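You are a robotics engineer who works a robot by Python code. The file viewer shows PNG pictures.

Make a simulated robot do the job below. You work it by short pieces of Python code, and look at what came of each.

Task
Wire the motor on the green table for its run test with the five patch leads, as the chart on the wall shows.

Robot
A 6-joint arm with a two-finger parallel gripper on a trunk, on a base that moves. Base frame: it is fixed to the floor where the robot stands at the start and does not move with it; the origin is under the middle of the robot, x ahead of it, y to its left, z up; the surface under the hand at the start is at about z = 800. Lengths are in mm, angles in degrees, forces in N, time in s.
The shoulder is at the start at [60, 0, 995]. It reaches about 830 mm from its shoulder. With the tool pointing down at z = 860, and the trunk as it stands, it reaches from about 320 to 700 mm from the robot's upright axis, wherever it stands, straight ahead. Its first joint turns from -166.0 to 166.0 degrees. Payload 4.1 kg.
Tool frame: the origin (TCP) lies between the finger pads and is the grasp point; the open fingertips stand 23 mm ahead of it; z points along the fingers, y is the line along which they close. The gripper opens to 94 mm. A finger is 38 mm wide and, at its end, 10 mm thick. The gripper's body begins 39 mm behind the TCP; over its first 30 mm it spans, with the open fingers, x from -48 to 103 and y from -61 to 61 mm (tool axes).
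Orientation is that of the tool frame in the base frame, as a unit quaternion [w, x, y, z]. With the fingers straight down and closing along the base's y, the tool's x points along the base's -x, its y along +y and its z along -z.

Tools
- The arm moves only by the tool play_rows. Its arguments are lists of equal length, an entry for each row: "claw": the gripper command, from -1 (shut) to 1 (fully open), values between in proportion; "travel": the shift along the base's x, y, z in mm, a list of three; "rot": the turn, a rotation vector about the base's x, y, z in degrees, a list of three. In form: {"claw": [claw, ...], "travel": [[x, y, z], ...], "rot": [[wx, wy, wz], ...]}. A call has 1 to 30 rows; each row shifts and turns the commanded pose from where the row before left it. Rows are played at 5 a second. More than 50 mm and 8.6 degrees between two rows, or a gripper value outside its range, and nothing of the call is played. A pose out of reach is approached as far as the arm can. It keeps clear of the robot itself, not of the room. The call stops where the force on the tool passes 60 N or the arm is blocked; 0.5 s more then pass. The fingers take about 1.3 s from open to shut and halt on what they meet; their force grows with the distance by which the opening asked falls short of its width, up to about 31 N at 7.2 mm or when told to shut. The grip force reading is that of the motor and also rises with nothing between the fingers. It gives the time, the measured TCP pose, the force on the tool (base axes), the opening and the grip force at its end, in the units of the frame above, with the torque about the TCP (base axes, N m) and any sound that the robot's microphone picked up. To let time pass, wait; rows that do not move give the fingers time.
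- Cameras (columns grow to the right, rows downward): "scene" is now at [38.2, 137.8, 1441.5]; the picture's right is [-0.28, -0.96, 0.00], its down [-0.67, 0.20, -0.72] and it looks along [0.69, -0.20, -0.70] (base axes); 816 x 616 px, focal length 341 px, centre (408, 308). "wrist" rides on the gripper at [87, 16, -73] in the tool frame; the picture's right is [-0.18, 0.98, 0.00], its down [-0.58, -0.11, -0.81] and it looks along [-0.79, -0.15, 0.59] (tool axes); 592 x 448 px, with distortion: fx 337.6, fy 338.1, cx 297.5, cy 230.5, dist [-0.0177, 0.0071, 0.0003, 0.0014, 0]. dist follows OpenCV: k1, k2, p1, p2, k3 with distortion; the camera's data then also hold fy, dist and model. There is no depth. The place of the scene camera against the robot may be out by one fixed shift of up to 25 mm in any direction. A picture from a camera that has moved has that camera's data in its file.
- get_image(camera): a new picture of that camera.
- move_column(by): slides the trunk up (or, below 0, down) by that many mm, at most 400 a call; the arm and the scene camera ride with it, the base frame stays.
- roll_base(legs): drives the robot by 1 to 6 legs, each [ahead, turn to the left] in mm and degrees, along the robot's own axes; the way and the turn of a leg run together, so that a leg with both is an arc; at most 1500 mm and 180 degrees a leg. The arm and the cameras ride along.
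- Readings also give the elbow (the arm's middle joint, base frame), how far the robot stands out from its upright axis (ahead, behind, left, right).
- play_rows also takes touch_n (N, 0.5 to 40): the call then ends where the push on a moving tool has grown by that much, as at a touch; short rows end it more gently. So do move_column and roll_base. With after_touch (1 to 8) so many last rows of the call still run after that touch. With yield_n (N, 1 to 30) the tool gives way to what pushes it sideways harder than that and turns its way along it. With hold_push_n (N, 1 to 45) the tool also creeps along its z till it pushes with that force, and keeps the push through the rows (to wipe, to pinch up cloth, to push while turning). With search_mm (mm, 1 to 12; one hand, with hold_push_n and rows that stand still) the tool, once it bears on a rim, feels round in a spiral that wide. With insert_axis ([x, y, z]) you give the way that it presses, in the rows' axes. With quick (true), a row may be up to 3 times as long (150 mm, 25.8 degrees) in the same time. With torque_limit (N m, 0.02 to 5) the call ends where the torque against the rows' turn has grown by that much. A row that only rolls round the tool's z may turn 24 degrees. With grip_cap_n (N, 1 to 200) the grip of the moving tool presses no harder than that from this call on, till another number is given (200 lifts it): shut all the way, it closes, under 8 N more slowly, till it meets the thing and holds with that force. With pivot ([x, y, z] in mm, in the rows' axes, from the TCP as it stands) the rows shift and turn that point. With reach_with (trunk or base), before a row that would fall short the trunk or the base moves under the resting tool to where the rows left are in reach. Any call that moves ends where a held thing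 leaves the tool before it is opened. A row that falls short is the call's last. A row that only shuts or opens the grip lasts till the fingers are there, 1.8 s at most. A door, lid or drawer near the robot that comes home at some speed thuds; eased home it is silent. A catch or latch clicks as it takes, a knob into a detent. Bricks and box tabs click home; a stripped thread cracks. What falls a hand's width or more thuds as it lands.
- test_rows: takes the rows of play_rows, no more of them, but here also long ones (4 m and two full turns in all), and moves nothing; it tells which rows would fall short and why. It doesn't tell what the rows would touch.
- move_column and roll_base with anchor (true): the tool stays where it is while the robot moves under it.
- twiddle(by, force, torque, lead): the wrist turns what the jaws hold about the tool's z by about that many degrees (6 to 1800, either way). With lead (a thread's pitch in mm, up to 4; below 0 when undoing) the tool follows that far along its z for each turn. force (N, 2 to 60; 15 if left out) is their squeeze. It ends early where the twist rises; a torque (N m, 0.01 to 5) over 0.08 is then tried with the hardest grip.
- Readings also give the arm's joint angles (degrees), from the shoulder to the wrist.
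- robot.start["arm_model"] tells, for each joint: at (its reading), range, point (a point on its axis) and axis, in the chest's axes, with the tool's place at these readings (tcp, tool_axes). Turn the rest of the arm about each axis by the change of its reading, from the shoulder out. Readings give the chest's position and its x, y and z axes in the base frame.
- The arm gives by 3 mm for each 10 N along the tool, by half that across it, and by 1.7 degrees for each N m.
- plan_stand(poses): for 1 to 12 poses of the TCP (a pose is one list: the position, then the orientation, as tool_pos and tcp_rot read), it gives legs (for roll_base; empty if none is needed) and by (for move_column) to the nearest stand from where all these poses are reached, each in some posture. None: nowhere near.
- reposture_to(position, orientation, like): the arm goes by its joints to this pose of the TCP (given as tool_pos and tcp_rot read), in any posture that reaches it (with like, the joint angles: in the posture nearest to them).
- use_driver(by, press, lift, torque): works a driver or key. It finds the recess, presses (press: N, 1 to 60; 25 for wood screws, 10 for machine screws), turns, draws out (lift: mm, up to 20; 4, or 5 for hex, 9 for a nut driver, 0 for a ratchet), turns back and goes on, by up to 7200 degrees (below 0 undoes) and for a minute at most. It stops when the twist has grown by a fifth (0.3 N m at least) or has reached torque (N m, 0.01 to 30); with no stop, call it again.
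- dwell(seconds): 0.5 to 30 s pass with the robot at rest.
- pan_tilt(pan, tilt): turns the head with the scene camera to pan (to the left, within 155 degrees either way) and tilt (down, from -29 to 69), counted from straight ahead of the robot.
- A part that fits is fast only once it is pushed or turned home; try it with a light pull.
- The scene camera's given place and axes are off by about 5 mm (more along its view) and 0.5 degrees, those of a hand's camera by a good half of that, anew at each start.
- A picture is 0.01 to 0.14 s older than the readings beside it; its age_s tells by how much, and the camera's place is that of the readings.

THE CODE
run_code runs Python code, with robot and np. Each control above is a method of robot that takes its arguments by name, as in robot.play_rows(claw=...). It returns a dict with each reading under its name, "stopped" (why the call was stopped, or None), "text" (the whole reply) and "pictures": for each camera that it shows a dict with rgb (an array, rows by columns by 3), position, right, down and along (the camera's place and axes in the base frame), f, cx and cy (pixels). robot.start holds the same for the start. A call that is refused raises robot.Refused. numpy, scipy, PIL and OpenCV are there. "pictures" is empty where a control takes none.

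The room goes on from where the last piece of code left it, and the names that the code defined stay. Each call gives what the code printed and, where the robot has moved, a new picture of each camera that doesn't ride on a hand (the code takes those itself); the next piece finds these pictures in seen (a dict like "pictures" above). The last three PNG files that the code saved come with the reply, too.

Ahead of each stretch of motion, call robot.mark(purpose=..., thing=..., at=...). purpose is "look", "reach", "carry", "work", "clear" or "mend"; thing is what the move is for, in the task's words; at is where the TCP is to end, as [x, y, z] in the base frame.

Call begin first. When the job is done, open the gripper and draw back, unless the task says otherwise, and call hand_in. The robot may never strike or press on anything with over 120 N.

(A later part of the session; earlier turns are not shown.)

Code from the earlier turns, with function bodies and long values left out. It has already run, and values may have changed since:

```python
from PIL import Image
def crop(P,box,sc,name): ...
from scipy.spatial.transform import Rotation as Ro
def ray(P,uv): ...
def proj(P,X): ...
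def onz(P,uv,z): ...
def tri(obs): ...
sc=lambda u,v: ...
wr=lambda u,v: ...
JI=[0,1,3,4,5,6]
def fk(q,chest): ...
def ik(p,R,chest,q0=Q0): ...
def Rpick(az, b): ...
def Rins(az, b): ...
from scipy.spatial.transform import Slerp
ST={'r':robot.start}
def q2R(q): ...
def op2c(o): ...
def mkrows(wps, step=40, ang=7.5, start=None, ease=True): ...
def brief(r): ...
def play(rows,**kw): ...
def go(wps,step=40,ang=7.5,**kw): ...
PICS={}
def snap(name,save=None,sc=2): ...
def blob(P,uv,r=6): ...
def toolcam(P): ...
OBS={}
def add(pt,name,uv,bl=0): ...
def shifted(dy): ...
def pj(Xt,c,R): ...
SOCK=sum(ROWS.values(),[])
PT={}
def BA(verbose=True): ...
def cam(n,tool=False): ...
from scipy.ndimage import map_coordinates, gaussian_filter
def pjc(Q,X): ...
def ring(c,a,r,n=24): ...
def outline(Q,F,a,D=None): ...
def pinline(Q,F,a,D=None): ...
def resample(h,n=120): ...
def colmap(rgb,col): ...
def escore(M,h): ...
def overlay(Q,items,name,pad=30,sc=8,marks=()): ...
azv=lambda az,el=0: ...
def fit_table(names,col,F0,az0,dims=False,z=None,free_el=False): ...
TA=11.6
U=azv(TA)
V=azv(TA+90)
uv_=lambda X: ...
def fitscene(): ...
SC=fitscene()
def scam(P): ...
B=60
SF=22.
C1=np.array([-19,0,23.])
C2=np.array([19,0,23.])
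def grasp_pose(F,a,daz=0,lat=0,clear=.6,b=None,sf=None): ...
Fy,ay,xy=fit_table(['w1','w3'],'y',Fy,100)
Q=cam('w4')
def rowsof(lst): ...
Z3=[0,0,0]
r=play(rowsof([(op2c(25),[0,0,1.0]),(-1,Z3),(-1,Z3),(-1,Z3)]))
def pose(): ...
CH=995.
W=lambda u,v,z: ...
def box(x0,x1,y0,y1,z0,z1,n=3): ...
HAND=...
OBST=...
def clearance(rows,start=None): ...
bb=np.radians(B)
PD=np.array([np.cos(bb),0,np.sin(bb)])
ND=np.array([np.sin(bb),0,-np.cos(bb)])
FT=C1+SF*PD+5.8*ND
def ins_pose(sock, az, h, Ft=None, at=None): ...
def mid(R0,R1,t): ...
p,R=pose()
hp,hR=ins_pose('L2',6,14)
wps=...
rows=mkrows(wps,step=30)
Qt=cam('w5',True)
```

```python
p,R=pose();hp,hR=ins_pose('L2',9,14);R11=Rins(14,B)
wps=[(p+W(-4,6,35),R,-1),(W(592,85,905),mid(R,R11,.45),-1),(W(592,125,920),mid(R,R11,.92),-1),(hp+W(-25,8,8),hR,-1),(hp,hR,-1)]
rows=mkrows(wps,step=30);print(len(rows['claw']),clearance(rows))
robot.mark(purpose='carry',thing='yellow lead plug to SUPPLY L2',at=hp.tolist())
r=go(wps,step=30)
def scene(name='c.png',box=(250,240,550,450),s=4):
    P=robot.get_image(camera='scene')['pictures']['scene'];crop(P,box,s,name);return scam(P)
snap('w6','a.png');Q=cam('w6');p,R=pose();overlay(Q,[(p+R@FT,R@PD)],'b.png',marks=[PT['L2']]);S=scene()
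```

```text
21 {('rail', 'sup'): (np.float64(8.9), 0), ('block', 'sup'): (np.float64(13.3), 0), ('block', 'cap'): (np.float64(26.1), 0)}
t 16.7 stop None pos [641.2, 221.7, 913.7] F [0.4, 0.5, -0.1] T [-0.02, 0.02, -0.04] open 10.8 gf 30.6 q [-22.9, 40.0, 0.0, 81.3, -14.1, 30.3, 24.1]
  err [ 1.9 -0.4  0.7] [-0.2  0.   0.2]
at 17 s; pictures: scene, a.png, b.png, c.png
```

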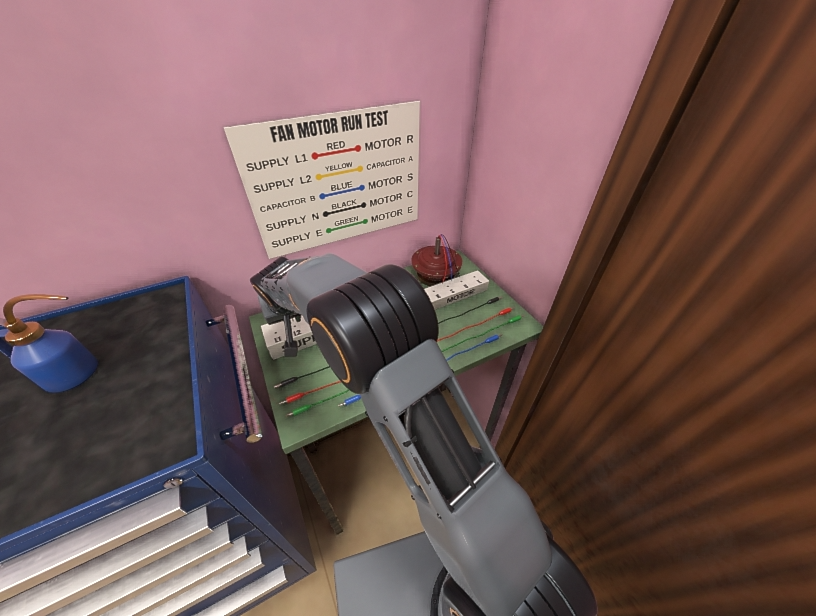

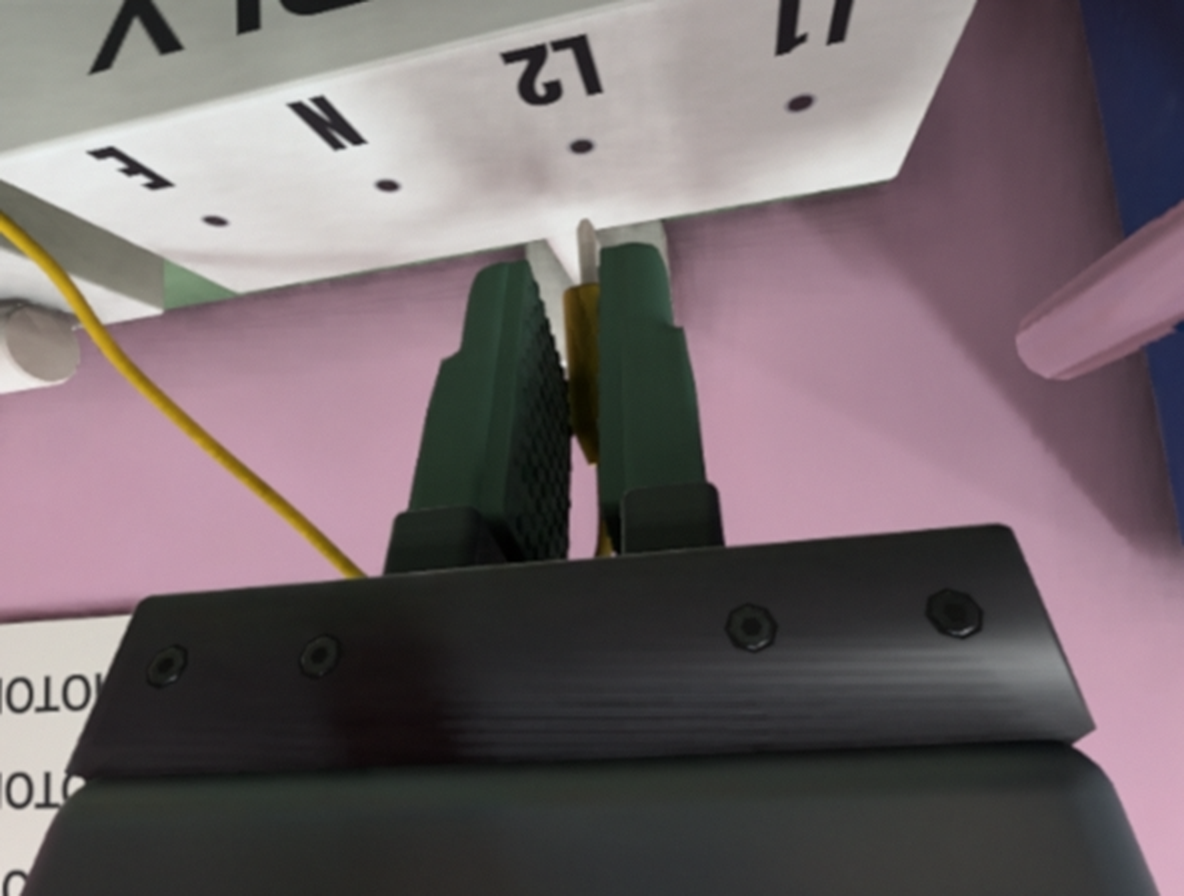

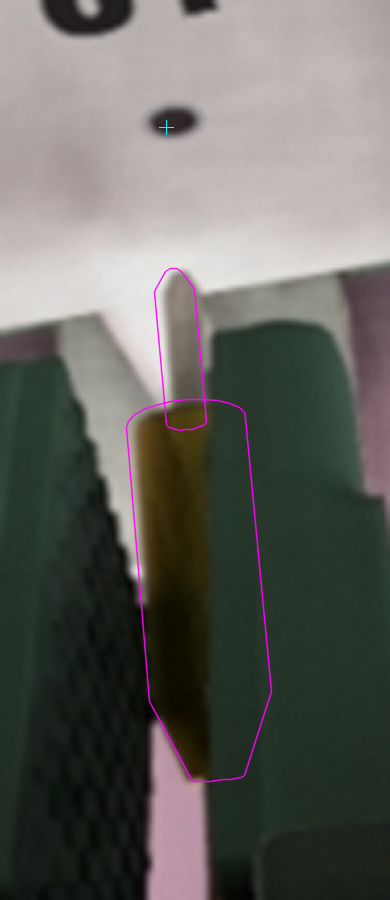

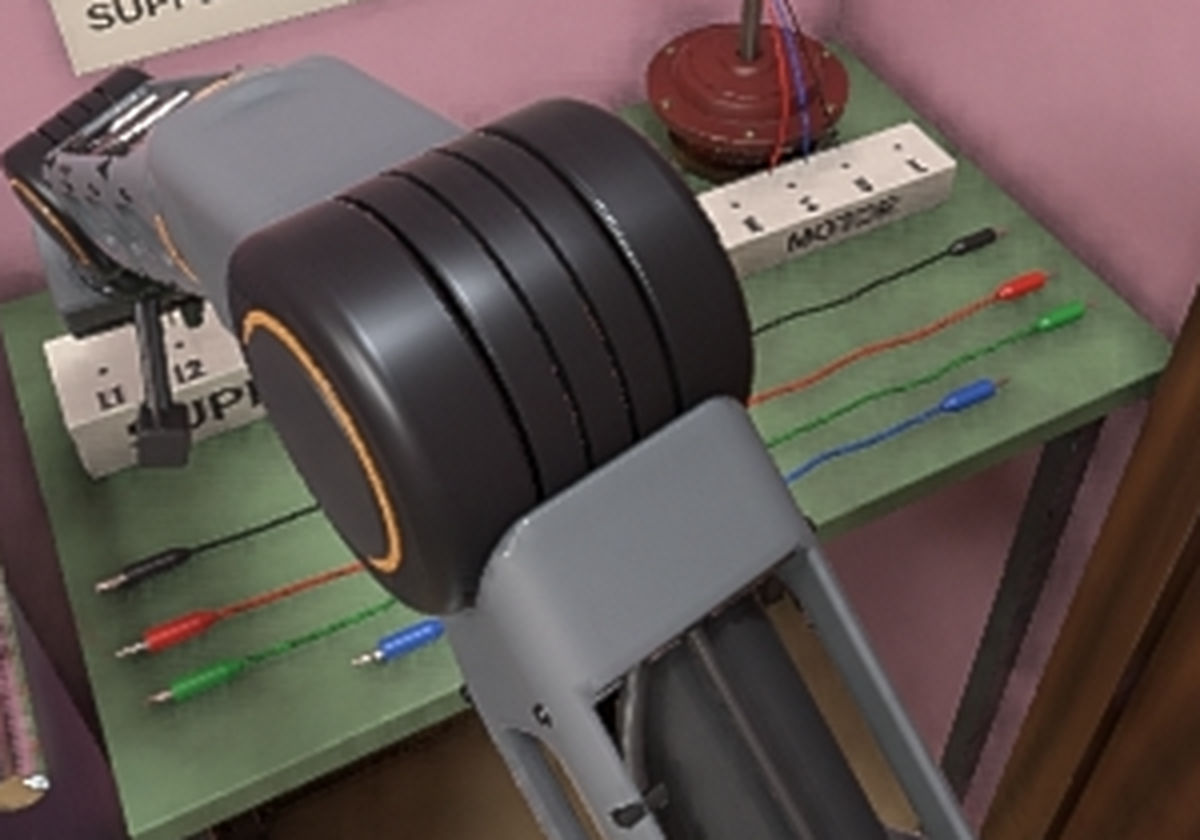

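```python
for k,uv in {'L1':(800,102),'L2':(581,146),'N':(387,185),'Es':(215,221)}.items(): add(k,'w6',uv,10)
BA(2)
def tip_tool(name,uv,h=5.8):
    o,d=ray(cam(name,True),uv);t=((C1-o)@ND+h)/(d@ND);X=o+t*d;print('tip s',round((X-C1)@PD,1),'y',round(X[1],1));return X
def in_tool(name,k):
    P=PICS[name];return P['vR'].T@(PT[k]-P['vp'])
crop(PICS['w6'],(270,90,315,160),12,'a.png');crop(PICS['w5'],(270,90,315,160),12,'b.png')
tt=tip_tool('w6',(292.3,108.6));P=PICS['w6'];print('tip-sock',uv_(P['vp']+P['vR']@tt-PT['L2']))
print(uv_(onz(cam('w6'),wr(1020,345),865)))
```

```text
fing [ 1.2 -0.3  1.  -0.3  0.1 -1.1  1.3  0.5  1.4  3.1  1.1  4.6 -1.9 -0.3 -1.9 -1.5 -1.2 -0.6]
cost 6.3 HE [ 87.4  18.4 -72.8] [0.09, 0.19, -0.29] rows [ 652.   270.1  849.6   11.6   45.   705.  -143.   836.4   11.7   45.   699.4   34.5  841.3   11.4   45. ]
w0 [-0.1, 0.11, -0.03, 0.03, 0.04, 0.04]
w1 [0.01, -0.1, 0.02, -0.02, 0.0, -0.05]
w2 [0.14, 0.34, 0.09, 0.03, 0.0, 0.05]
w3 [0.05, -0.1, -0.17, -0.02, -0.02, 0.04]
w6 [-0.09, -0.24, 0.09, 0.03, 0.01, -0.04]
{'L1': [652.0, 270.1, 849.6], 'L2': [661.0, 226.0, 849.6], 'N': [670.1, 181.9, 849.6], 'Es': [679.2, 137.8, 849.6], 'R': [705.0, -143.0, 836.4], 'S': [714.1, -187.1, 836.4], 'C': [723.2, -231.2, 836.4], 'Em': [732.3, -275.2, 836.4], 'A': [699.4, 34.5, 841.3], 'B': [708.3, -9.6, 841.3], 'yLtip': [582.7, 199.0, 806.3], 'bLtip': [446.5, 156.5, 805.7], 'bLback': [458.0, 105.0, 806.1], 'yLback': [591.5, 147.0, 807.6], 'gLtip': [454.0, 262.6, 807.5], 'rLtip': [486.4, 274.6, 806.9]}
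tip s 38.2 y 0.9
tip-sock [ 1.2 -0.7 15.4]
[870.6 238.8 865. ]
at 17 s; pictures: a.png, b.png
```

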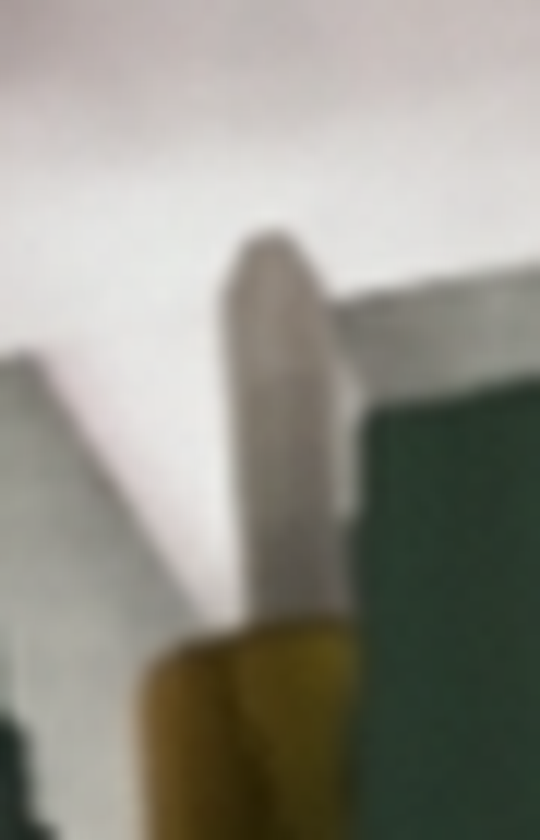

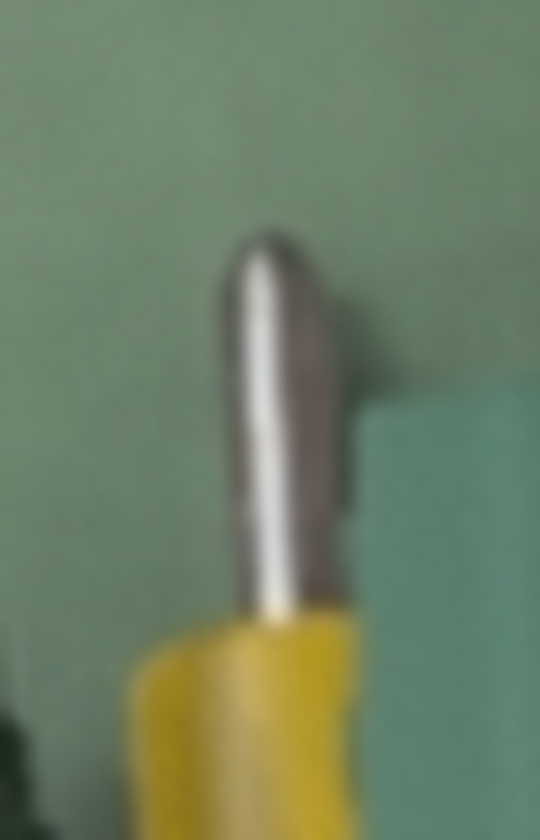

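```python
tt=tip_tool('w6',(292.2,108.5));P=PICS['w6'];e=P['vp']+P['vR']@tt-PT['L2']
d=-e+[0,0,2.0]
robot.mark(purpose='work',thing='press yellow plug into SUPPLY L2',at=(pose()[0]-e-[0,0,16]).tolist())
r=play(rowsof([(-1,d*[.6,.6,.4]),(-1,d*[.4,.4,.4]),(-1,d*[0,0,.2]),(-1,Z3),(-1,Z3)]))
snap('w7');crop(PICS['w7'],(260,75,325,160),12,'a.png')
for k in ['L1','N','Es']: OBS[k]['w7']=blob(PICS['w7'],pjc(cam('w7'),PT[k])[0],10)
BA(0);P=PICS['w7'];print('tip-sock',uv_(P['vp']+P['vR']@tt-PT['L2']))
```

```text
tip s 38.2 y 0.9
t 17.9 stop None pos [639.4, 223.4, 900.7] F [-0.4, 0.0, -1.0] T [0.03, 0.0, -0.01] open 10.8 gf 30.7 q [-23.0, 40.9, 0.0, 82.2, -15.0, 28.5, 25.3]
tip-sock [-0.3  0.5  1.2]
at 18 s; pictures: scene, a.png
```

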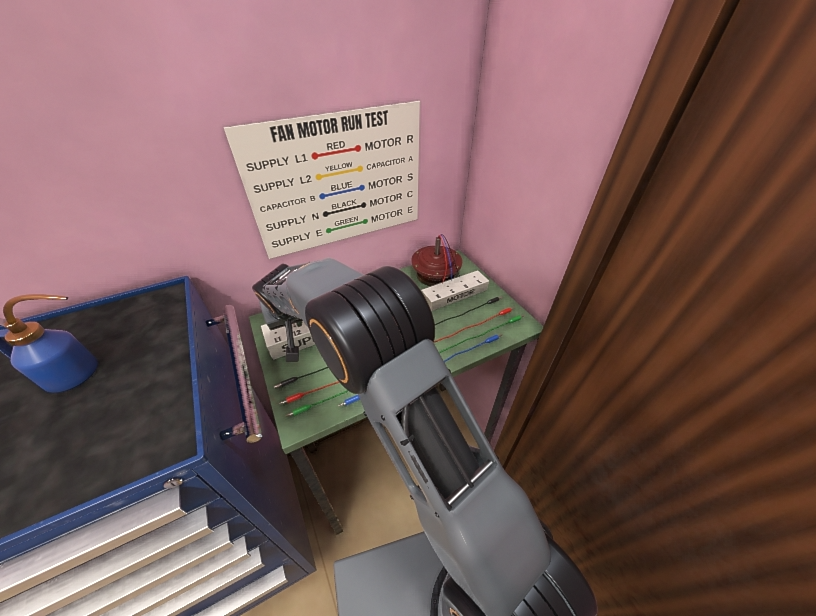

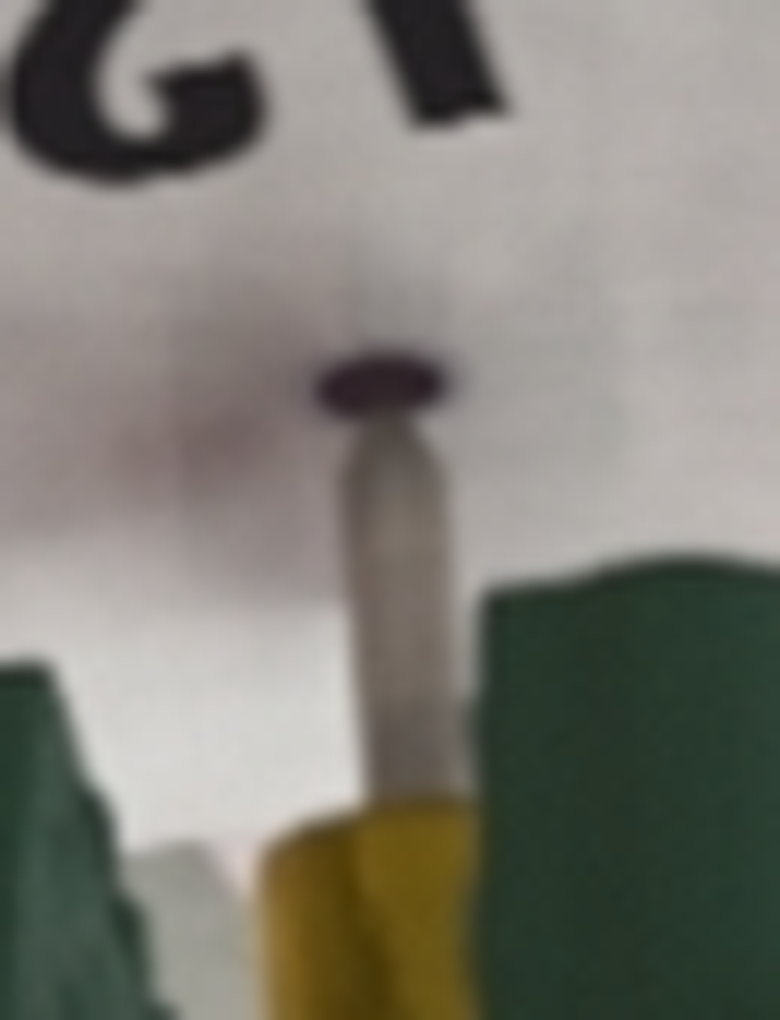

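```python
def depth(k):
    p,R=pose();return uv_(p+R@tt-PT[k])
r=play(rowsof([(-1,W(.2,-.3,-1.5))]+[(-1,[0,0,-1.5])]*5),touch_n=8);print(depth('L2'));print(r['text'].split('\n')[0])
if not r['stopped']:
    r=play(rowsof([(-1,[0,0,-1.5])]*8+[(-1,Z3)]*2),touch_n=14);print(depth('L2'));print(r['text'])
snap('w8');crop(PICS['w8'],(240,75,345,200),8,'a.png')
```

```text
t 19.4 stop None pos [638.7, 221.4, 893.2] F [2.7, -0.6, 2.0] T [0.08, -0.16, 0.03] open 10.8 gf 31.2 q [-23.0, 41.4, 0.0, 82.8, -15.7, 27.0, 26.0]
[-0.1  0.1 -5.3]
time: 19.4
t 21.6 stop None pos [638.6, 221.3, 886.2] F [1.0, -0.7, 9.3] T [-0.01, -0.2, -0.05] open 10.8 gf 30.9 q [-23.1, 42.1, 0.0, 83.2, -17.0, 25.8, 27.5]
[  0.1   0.  -12.8]
time: 21.6
tool_pos: [638.6, 221.3, 886.2]
tcp_rot: [0.265, -0.077, 0.961, 0.02]
wrist_force: [1.0, -0.7, 9.3]
mean force: [0.8, -0.76, 9.38]
wrist_torque: [-0.01, -0.2, -0.05]
opening: 10.8
finger_force: 30.9
joint angles: [-23.1, 42.1, 0.0, 83.2, -17.0, 25.8, 27.5]
elbow: [277.3, 89.8, 1201.6]
joints allow a turn about the tool's z of: [140.0, -200.0]
trunk travel left (down, up): [-425.0, 165.0]
robot x, y, heading: [3.3, -2.6, -0.2]
stands out: [668.0, 255.0, 273.0, 268.0]
chest position: [-0.9, 1.4, 994.8]
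chest axes: [[1.0, -0.0002, 0.0006], [0.0002, 1.0, 0.0002], [-0.0006, -0.0002, 1.0]]
head pan, tilt: [-16.3, 44.3]
at 22 s; pictures: scene, a.png
```

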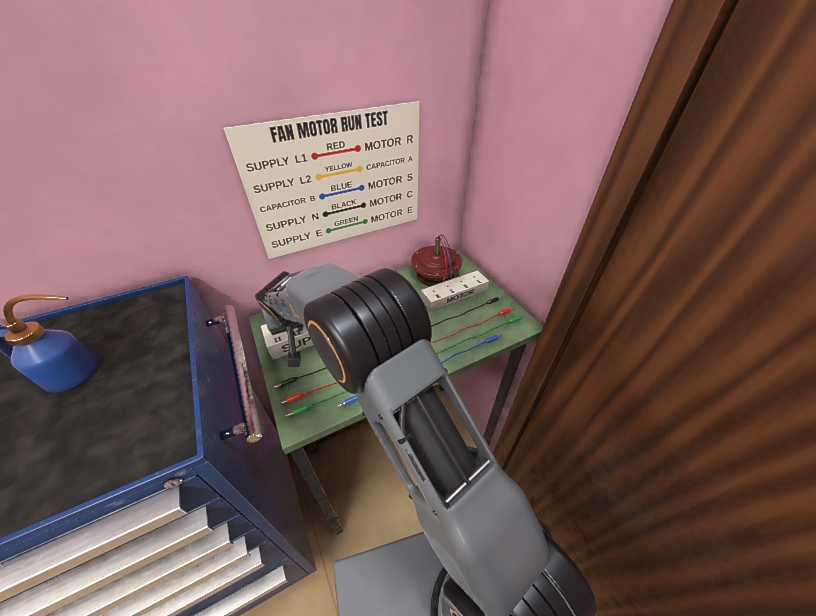

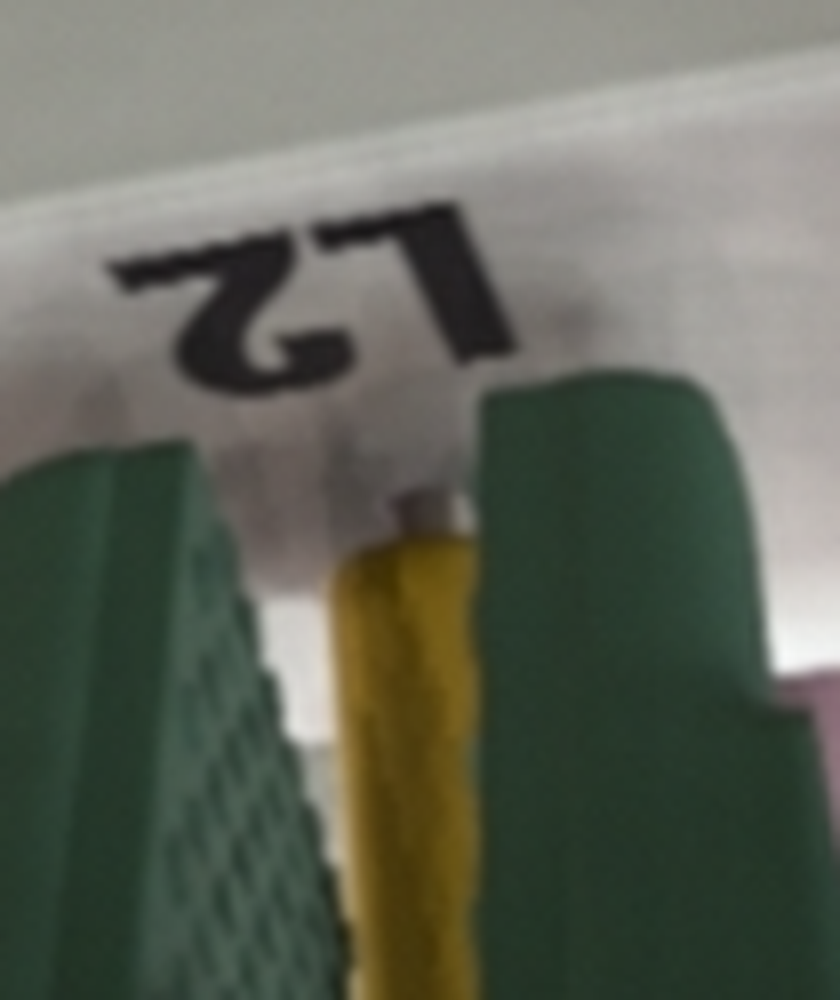

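```python
r=play(rowsof([(-1,[0,0,-1.5])]*8+[(-1,Z3)]*2),touch_n=10);print(depth('L2'));print([l for l in r['text'].split('\n') if 'sound' in l or 'mean' in l or 'click' in l], set(r)-set(robot.start))
snap('w9');crop(PICS['w9'],(240,75,345,200),8,'a.png')
for k in ['L1','N','Es']: OBS[k]['w9']=blob(PICS['w9'],pjc(cam('w9'),PT[k])[0],10)
BA(0);P=PICS['w9'];print('tip-sock',uv_(P['vp']+P['vR']@tt-PT['L2']),'C2',(P['vp']+P['vR']@C2-PT['L2'])[2])
```

```text
t 23.6 stop stopped in row 8: the force on the tool changed by as much as was asked; the commanded pose now lies on the row's line, as far along as the tool got pos [638.4, 222.7, 881.5] F [0.4, -0.3, 2.1] T [-0.01, -0.08, -0.03] open 10.8 gf 30.7 q [-23.1, 42.5, 0.0, 83.2, -17.6, 25.3, 27.9]
[  0.5   0.5 -16.8]
[] {'heard', "joints allow a turn about the tool's z of", 'stopped in row 8'}
tip-sock [  0.5   0.6 -16.9] C2 1.9538848871121672
at 24 s; pictures: scene, a.png
```

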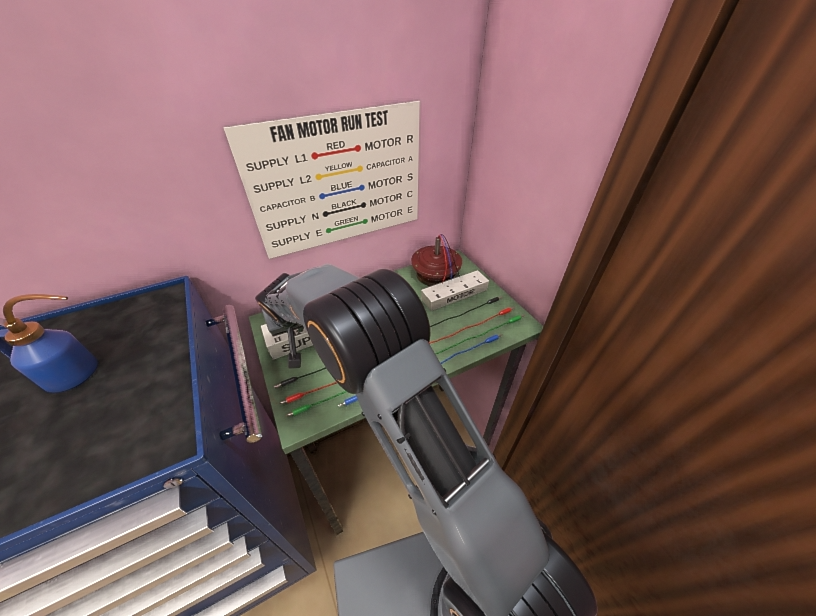

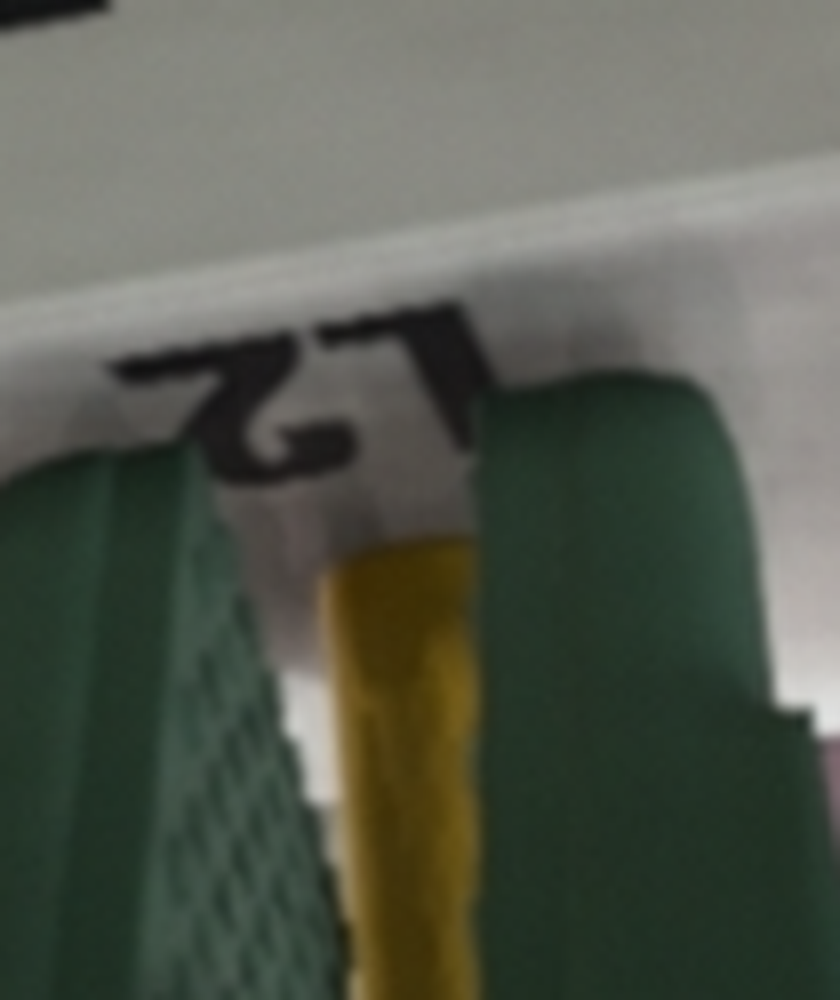

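```python
print(r['heard'])
robot.mark(purpose='work',thing='light pull on yellow plug in SUPPLY L2',at=pose()[0].tolist())
r=play(rowsof([(-1,[0,0,1.5]),(-1,[0,0,1.5]),(-1,Z3),(-1,Z3)]));print(depth('L2'),r.get('mean force'),r.get('heard'))
snap('w10');crop(PICS['w10'],(240,75,345,200),8,'a.png')
```

```text
snap
t 24.6 stop None pos [638.6, 222.8, 881.9] F [2.7, 0.5, -2.5] T [0.0, -0.06, 0.02] open 10.8 gf 30.9 q [-23.1, 42.7, 0.0, 82.5, -16.4, 26.7, 26.7]
[ -0.6   0.6 -16.9] [3.2, -0.25, -1.87] None
at 25 s; pictures: scene, a.png
```

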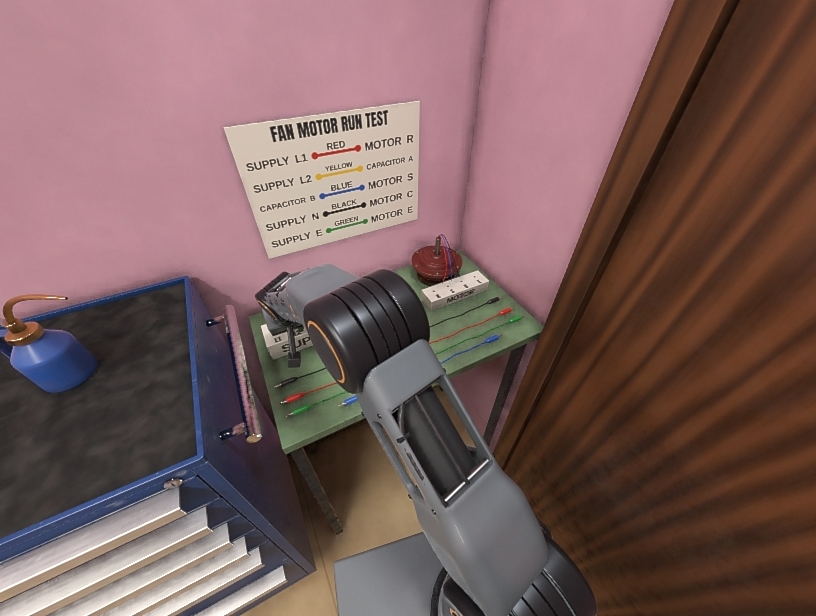

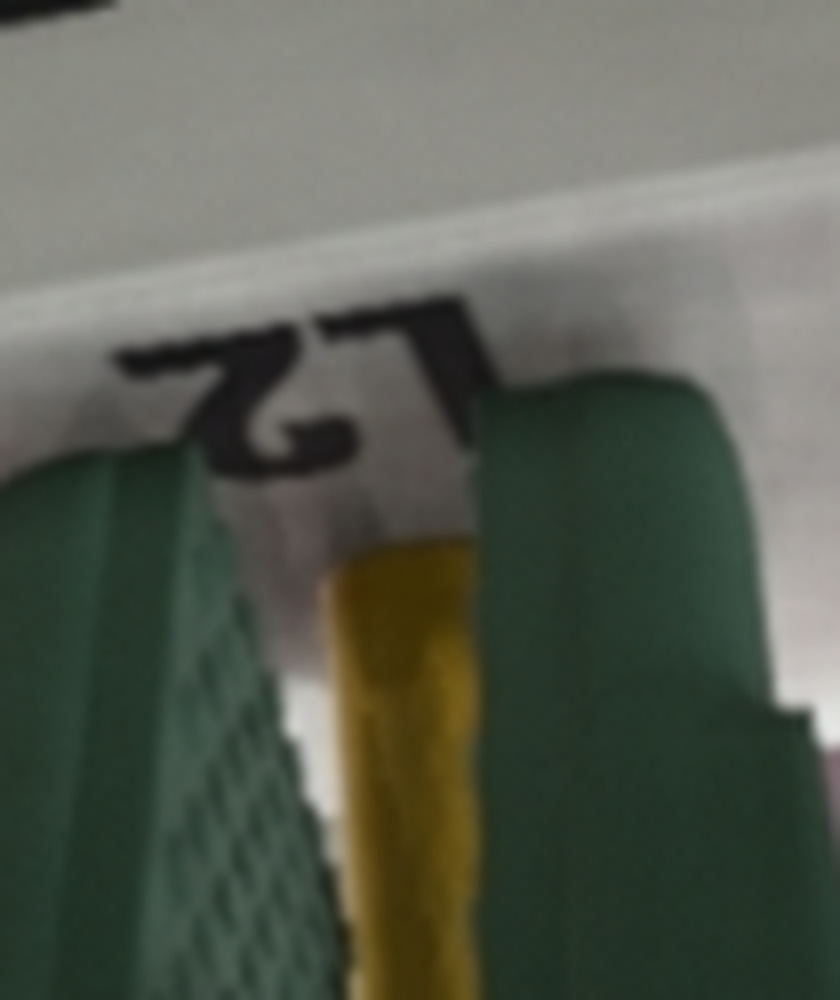

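```python
OP=op2c(25)
def release():
    play(rowsof([(-1,[0,0,-1.0]),(OP,Z3),(OP,Z3)]))
p,R=pose();Rh=Rpick(TA-90,B)
out=p-R[:,2]*25+W(-12,0,0)
wps=[(out,R,OP),(out+W(-45,-10,40),R,OP),(W(580,-30,965),mid(R,Rh,.5),OP)]
print(clearance(mkrows(wps+[(W(595,-150,930),Rh,OP)])))
robot.mark(purpose='clear',thing='yellow plug in SUPPLY L2',at=out.tolist())
release()
robot.mark(purpose='reach',thing='yellow lead, second plug',at=W(595,-150,930).tolist())
r=go(wps,step=35)
snap('w11','a.png');S=scene()
```

```text
{}
t 25.6 stop None pos [637.6, 221.0, 882.0] F [1.4, -0.5, 0.8] T [0.01, 0.01, 0.02] open 24.8 gf 0.0 q [-23.1, 42.5, 0.0, 82.7, -16.4, 26.7, 26.7]
t 28.5 stop None pos [573.1, 87.1, 965.7] F [0.5, -0.5, -0.7] T [-0.01, -0.02, 0.03] open 24.8 gf 0.1 q [-17.7, 32.4, 0.0, 83.5, -27.0, 66.9, -23.5]
  err [-0.7 -0.5 -0.2] [ 0.5  0.2 -0.2]
at 28 s; pictures: scene, a.png, c.png
```

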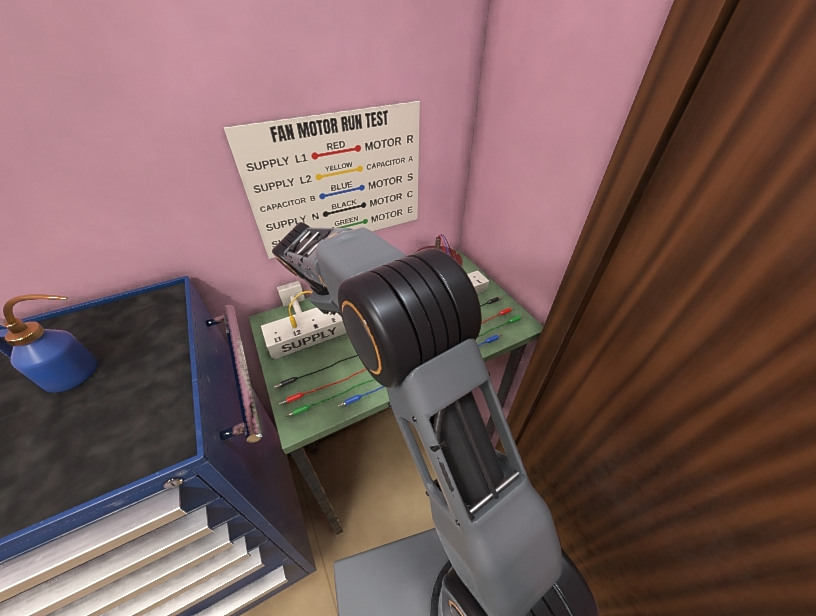

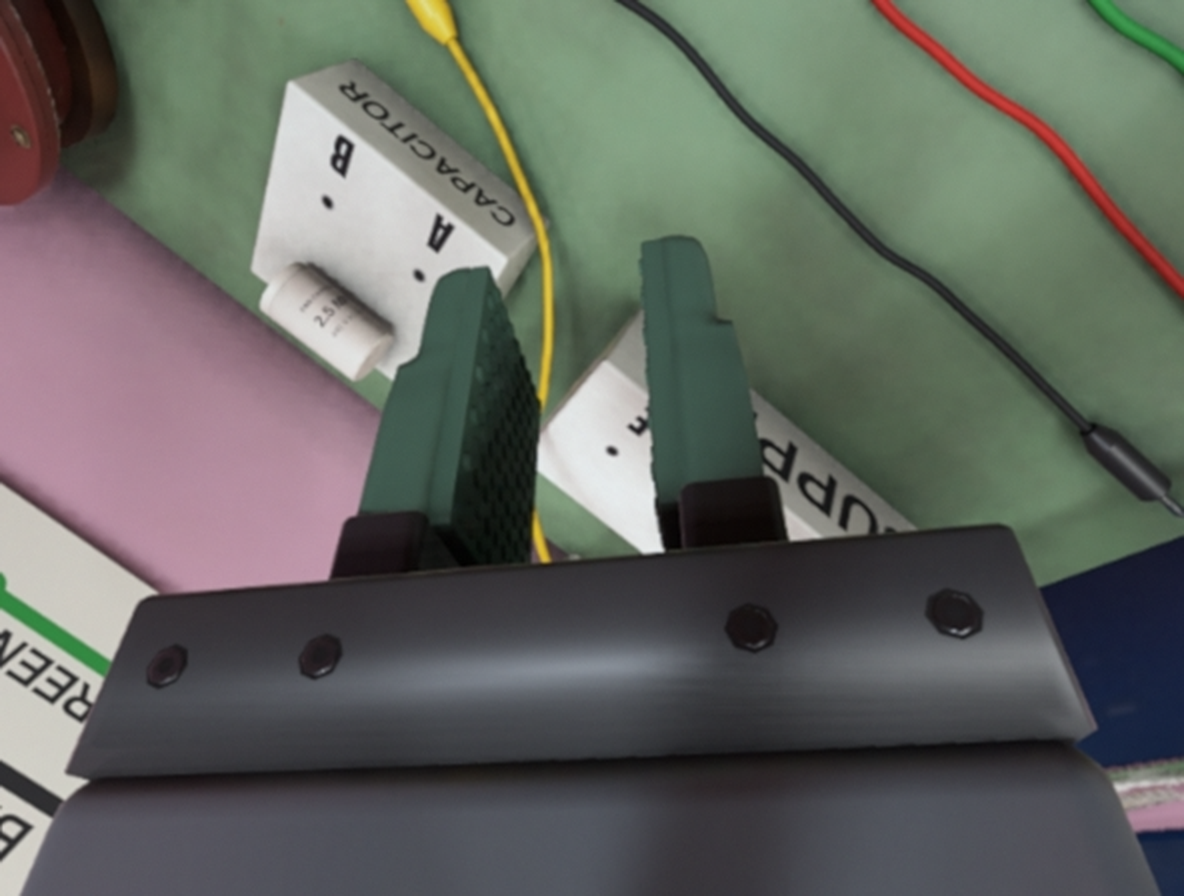

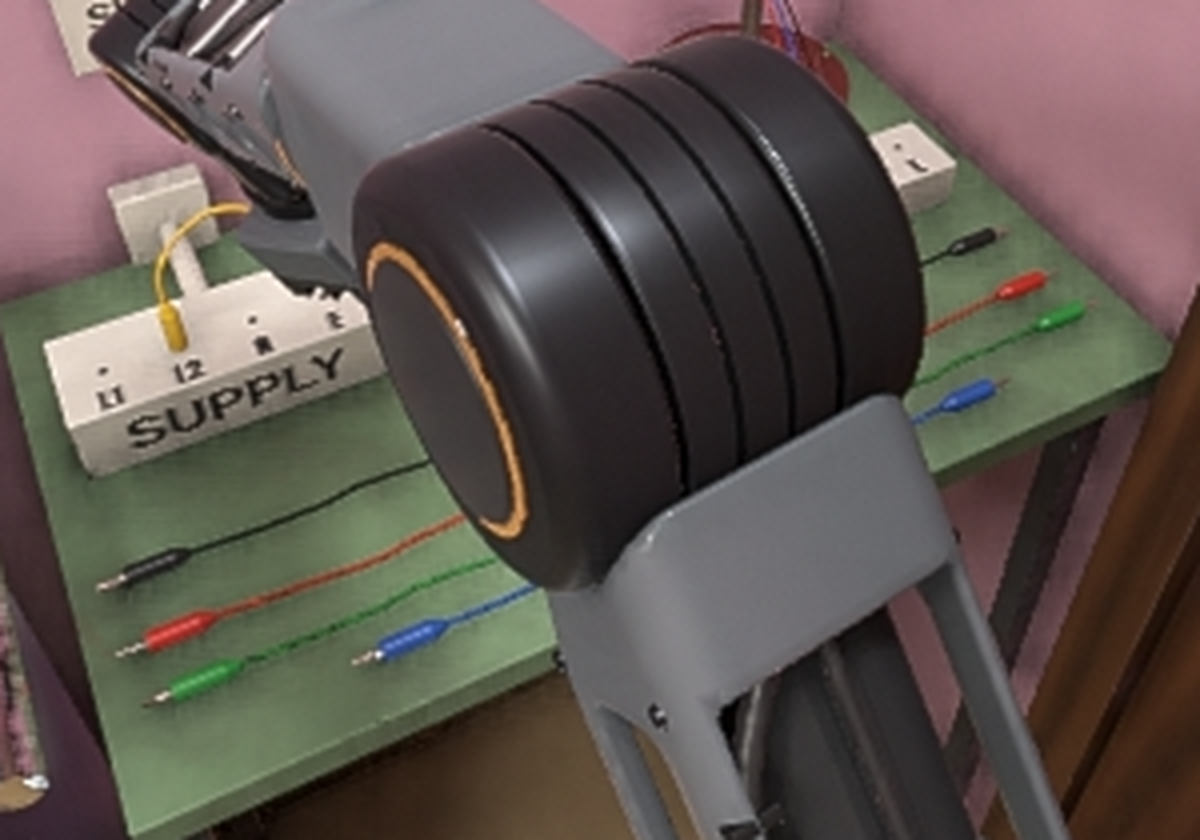

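```python
for k,uv in {'A':(419,275),'B':(327,202),'Es':(612,450)}.items(): add(k,'w11',uv,6)
BA(1);Q=cam('w11')
for uv,z in [((452,42),806),((428,8),806),((470,72),806),((500,125),806),((354,60),800),((288,82),841),((550,225),800),((502,272),841),((620,0),802),((720,90),802)]: print(uv,uv_(onz(Q,wr(*uv),z)))
# cable in 3D from two wrist views (w6 hover and now differ); use scene + wrist for the arch
Rh=Rpick(TA-90,B)
```

```text
fing [ 1.5  0.3  1.2  0.3  0.3 -0.5  1.5  1.   1.5  3.5  1.2  5.  -2.   0.3 -1.9 -0.9 -1.1  0. ]
cost 9.9 HE [ 87.6  18.3 -72.8] [0.03, 0.21, -0.29] rows [ 652.1  270.2  850.1   11.5   45.   705.7 -143.1  835.5   11.6   45.1  700.8   34.9  839.8   11.5   45.1]
{'L1': [652.1, 270.2, 850.1], 'L2': [661.1, 226.1, 850.1], 'N': [670.1, 182.1, 850.1], 'Es': [679.1, 138.0, 850.1], 'R': [705.7, -143.1, 835.5], 'S': [714.8, -187.2, 835.5], 'C': [723.9, -231.4, 835.5], 'Em': [732.9, -275.5, 835.5], 'A': [700.8, 34.9, 839.8], 'B': [709.8, -9.3, 839.8], 'yLtip': [582.8, 199.3, 806.6], 'bLtip': [446.5, 156.9, 805.9], 'bLback': [458.1, 105.4, 806.3], 'yLback': [591.6, 147.3, 807.9], 'gLtip': [454.1, 263.0, 807.7], 'rLtip': [486.5, 274.9, 807.1]}
(452, 42) [ 624.9 -142.2  806. ]
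(428, 8) [ 621.  -154.5  806. ]
(470, 72) [ 629.3 -132.   806. ]
(500, 125) [ 637.9 -113.8  806. ]
(354, 60) [ 661.3 -179.   800. ]
(288, 82) [ 658.6 -177.2  841. ]
(550, 225) [661.7 -79.1 800. ]
(502, 272) [664.  -78.7 841. ]
(620, 0) [578.  -97.6 802. ]
(720, 90) [577.9 -54.9 802. ]
at 28 s; pictures: none, as the robot has not moved
```

```python
Rh=Rpick(TA-100,45)
wps=[(W(612,-135,905),Rh,OP)];print(clearance(mkrows(wps)))
r=go(wps,step=35)
snap('w12','a.png');S=scene()
```

```text
{}
t 30.6 stop None pos [627.4, -8.2, 905.3] F [-0.6, 1.4, 0.5] T [0.0, -0.02, -0.01] open 24.8 gf 0.0 q [-11.7, 50.8, 0.0, 68.6, -46.1, 75.8, -62.1]
  err [1.6 0.9 0.4] [-0.1 -0.3  0.5]
at 31 s; pictures: scene, a.png, c.png
```

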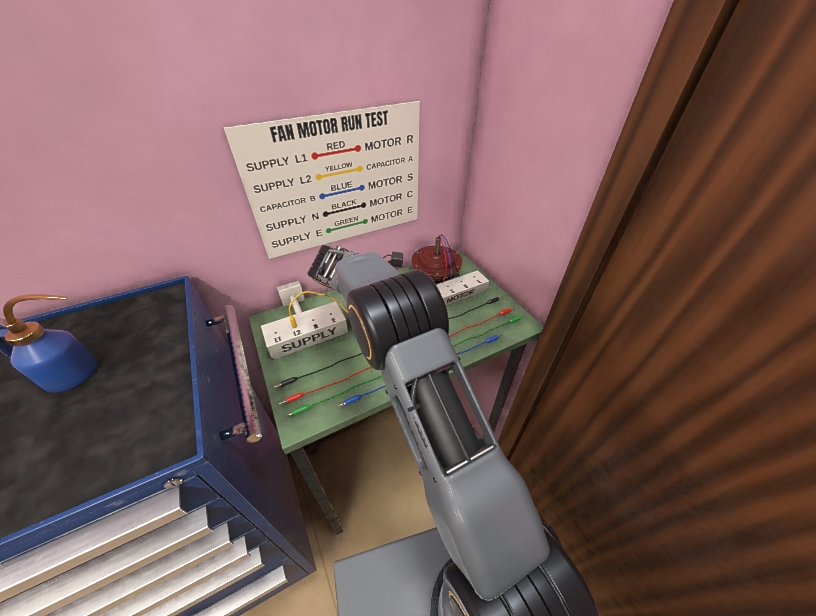

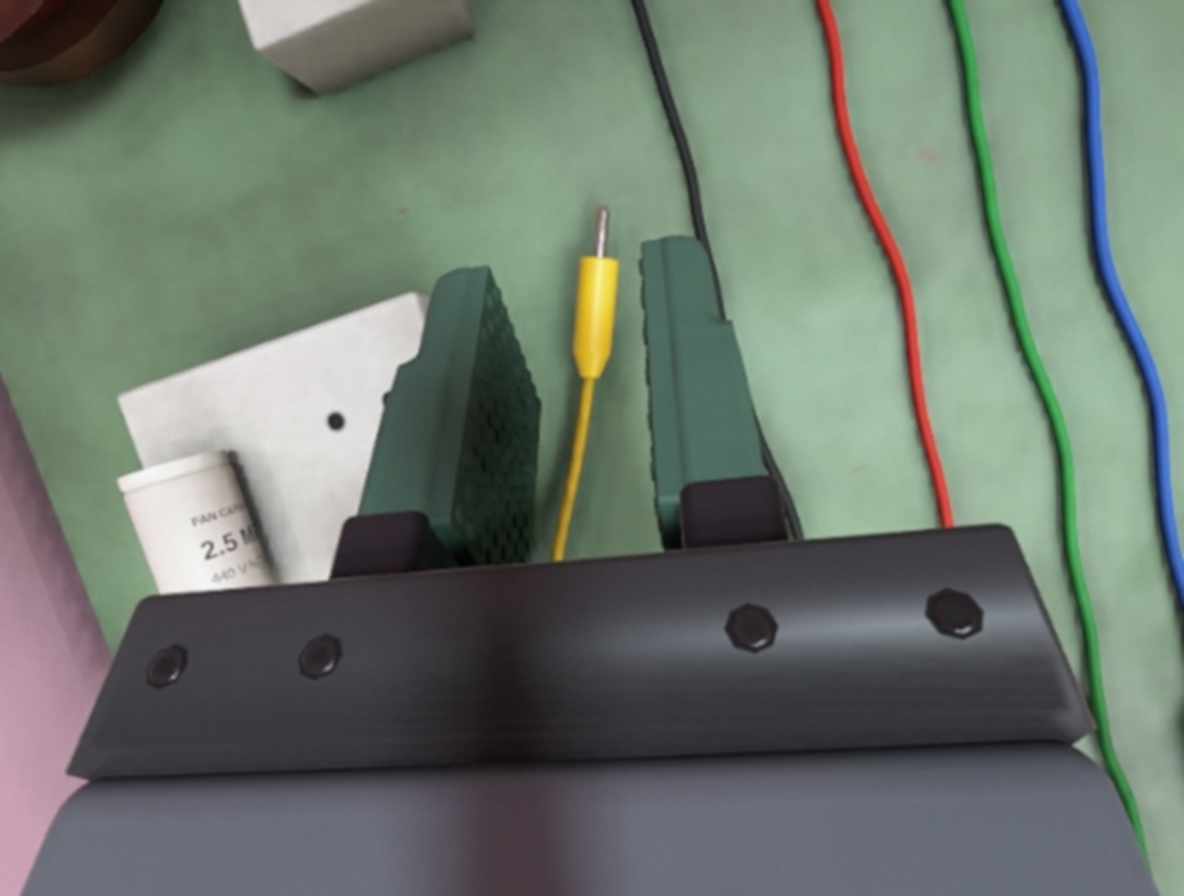

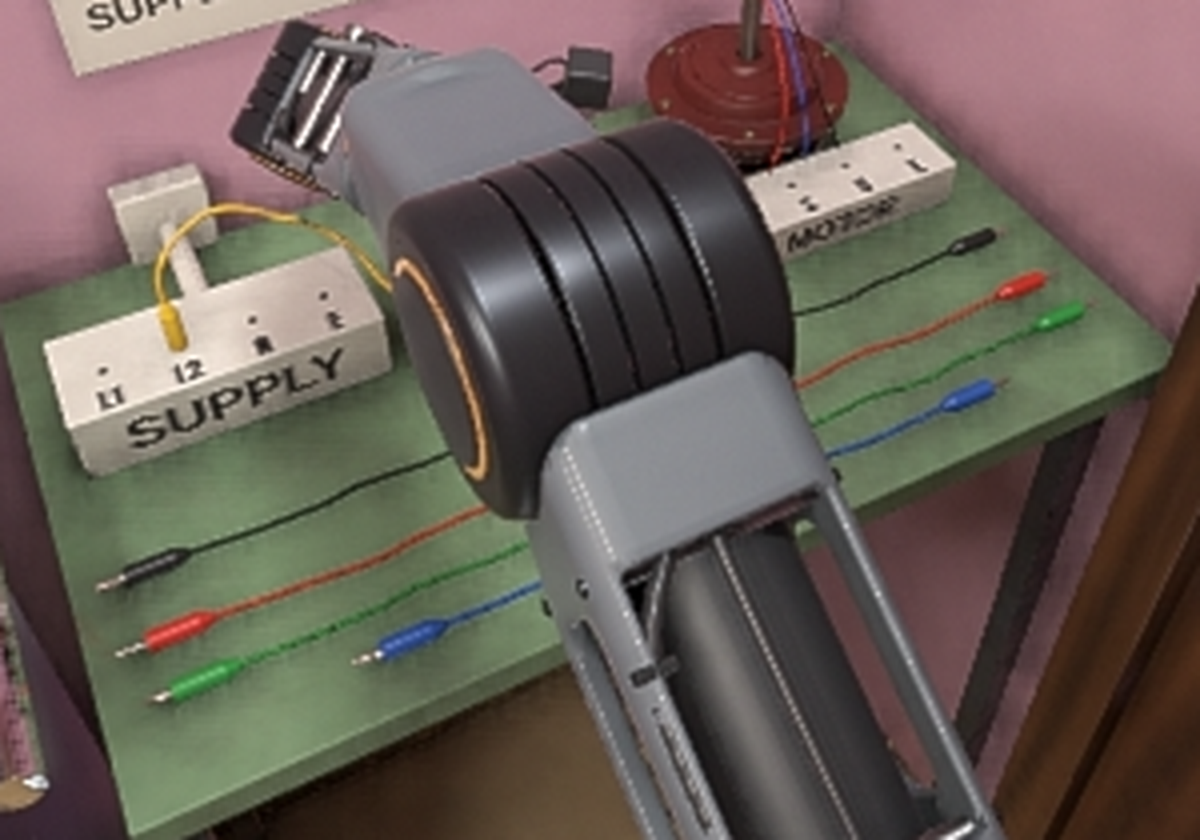

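```python
add('B','w12',(336,421),8);BA(0);print({k:uv_(PT[k]) for k in SOCK})
add('y2back','w11',(452,42));add('y2back','w12',(591,378));print(uv_(tri([(cam(n),uv) for n,uv in OBS['y2back'].items()])[0]));del OBS['y2back']
Q=cam('w12');F0=onz(Q,wr(599,260),806)
Fy,ay,x=fit_table(['w12'],'y',F0,-95);print(uv_(Fy),x[2]-TA,'tip',uv_(onz(Q,wr(603,206),806)))
for uv,z in [((415,293),840),((119,398),840),((320,95),800),((472,36),800),((255,48),835.5),((700,230),802),((770,460),802),((797,535),802)]: print(uv,uv_(onz(Q,wr(*uv),z)))
overlay(Q,[(Fy,ay)],'b.png')
# cable 3D: match wrist-12 points against the wrist-11 curve
M=colmap(PICS['w11']['rgb'],'y');Q11=cam('w11')
for uv in [(585,410),(578,460),(568,510),(560,555)]:
    zs=np.arange(800,900,.5);X=np.array([onz(Q,wr(*uv),z) for z in zs]);u=pjc(Q11,X);s=map_coordinates(gaussian_filter(M,1),[u[:,1],u[:,0]],order=1);print(uv_(X[s.argmax()]),round(s.max(),2))
```

```text
{'L1': array([693. , 133.5, 850.1]), 'L2': array([693. ,  88.5, 850.1]), 'N': array([692.9,  43.5, 850.1]), 'Es': array([692.9,  -1.5, 850.1]), 'R': array([ 662.6, -282.3,  835.3]), 'S': array([ 662.6, -327.4,  835.3]), 'C': array([ 662.5, -372.5,  835.3]), 'Em': array([ 662.5, -417.6,  835.3]), 'A': array([ 693.4, -106.9,  839.9]), 'B': array([ 693.3, -152. ,  839.9])}
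[ 624.9 -142.9  805.3]
y fit [634.6 -50.3 -99.9] score 0.49
[ 611.5 -176.9  806. ] -111.52696515003467 tip [ 605.9 -191.8  806. ]
(415, 293) [ 659.1 -178.5  840. ]
(119, 398) [ 757.4 -177.9  840. ]
(320, 95) [ 684.1 -255.8  800. ]
(472, 36) [ 630.6 -254.8  800. ]
(255, 48) [ 683.1 -254.9  835.5]
(700, 230) [ 579.8 -176.6  802. ]
(770, 460) [ 577.6 -102.2  802. ]
(797, 535) [575.6 -76.4 802. ]
[ 629.4 -134.   805. ] 0.87
[ 636.3 -119.1  805.5] 0.8
[ 643.8 -104.6  808. ] 0.85
[650.  -91.6 811. ] 0.86
at 31 s; pictures: b.png
```

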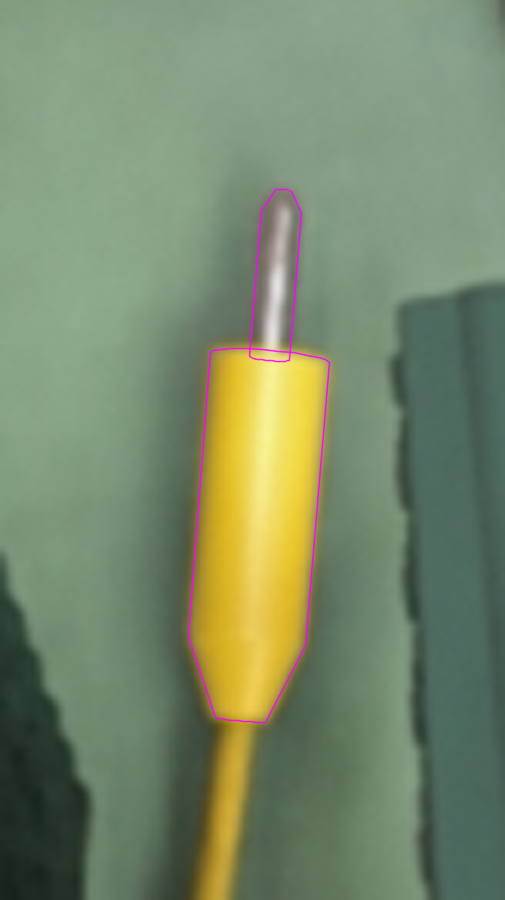

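```python
OBST['cap']=(659,758,-179,-79,800,840.5)
gR=Rpick(TA-82,B);gp=W(613,-155.6,800.5)-gR@C1;o=op2c(38)
wps=[(gp+[0,0,40],gR,o),(gp+[0,0,14],gR,o)]
print(clearance(mkrows(wps+[(gp,gR,o)],step=10)))
robot.mark(purpose='reach',thing='yellow lead, second plug',at=gp.tolist())
r=go(wps,step=25)
snap('w13','a.png');Fy,ay,x=fit_table(['w13'],'y',Fy,x[2]);print(uv_(Fy),x[2]-TA)
```

```text
{('rail', 'cap'): (np.float64(5.6), 8), ('block', 'cap'): (np.float64(7.3), 8), ('block', 'sup'): (np.float64(13.4), 8), ('rail', 'table'): (np.float64(24.1), 8), ('wrist', 'sup'): (np.float64(26.7), 8), ('block', 'table'): (np.float64(29.4), 8)}
t 32.1 stop None pos [626.5, -19.8, 840.9] F [-0.4, -0.8, 0.5] T [0.03, 0.0, -0.02] open 37.4 gf 0.1 q [-13.6, 53.9, 0.0, 82.5, -71.8, 65.1, -49.0]
  err [-1.2 -0.4 -0.9] [ 0.  -0.1 -0.5]
y fit [ 634.4  -50.5 -100.4] score 0.54
[ 611.2 -177.   806. ] -111.97136643755852
at 32 s; pictures: scene, a.png
```

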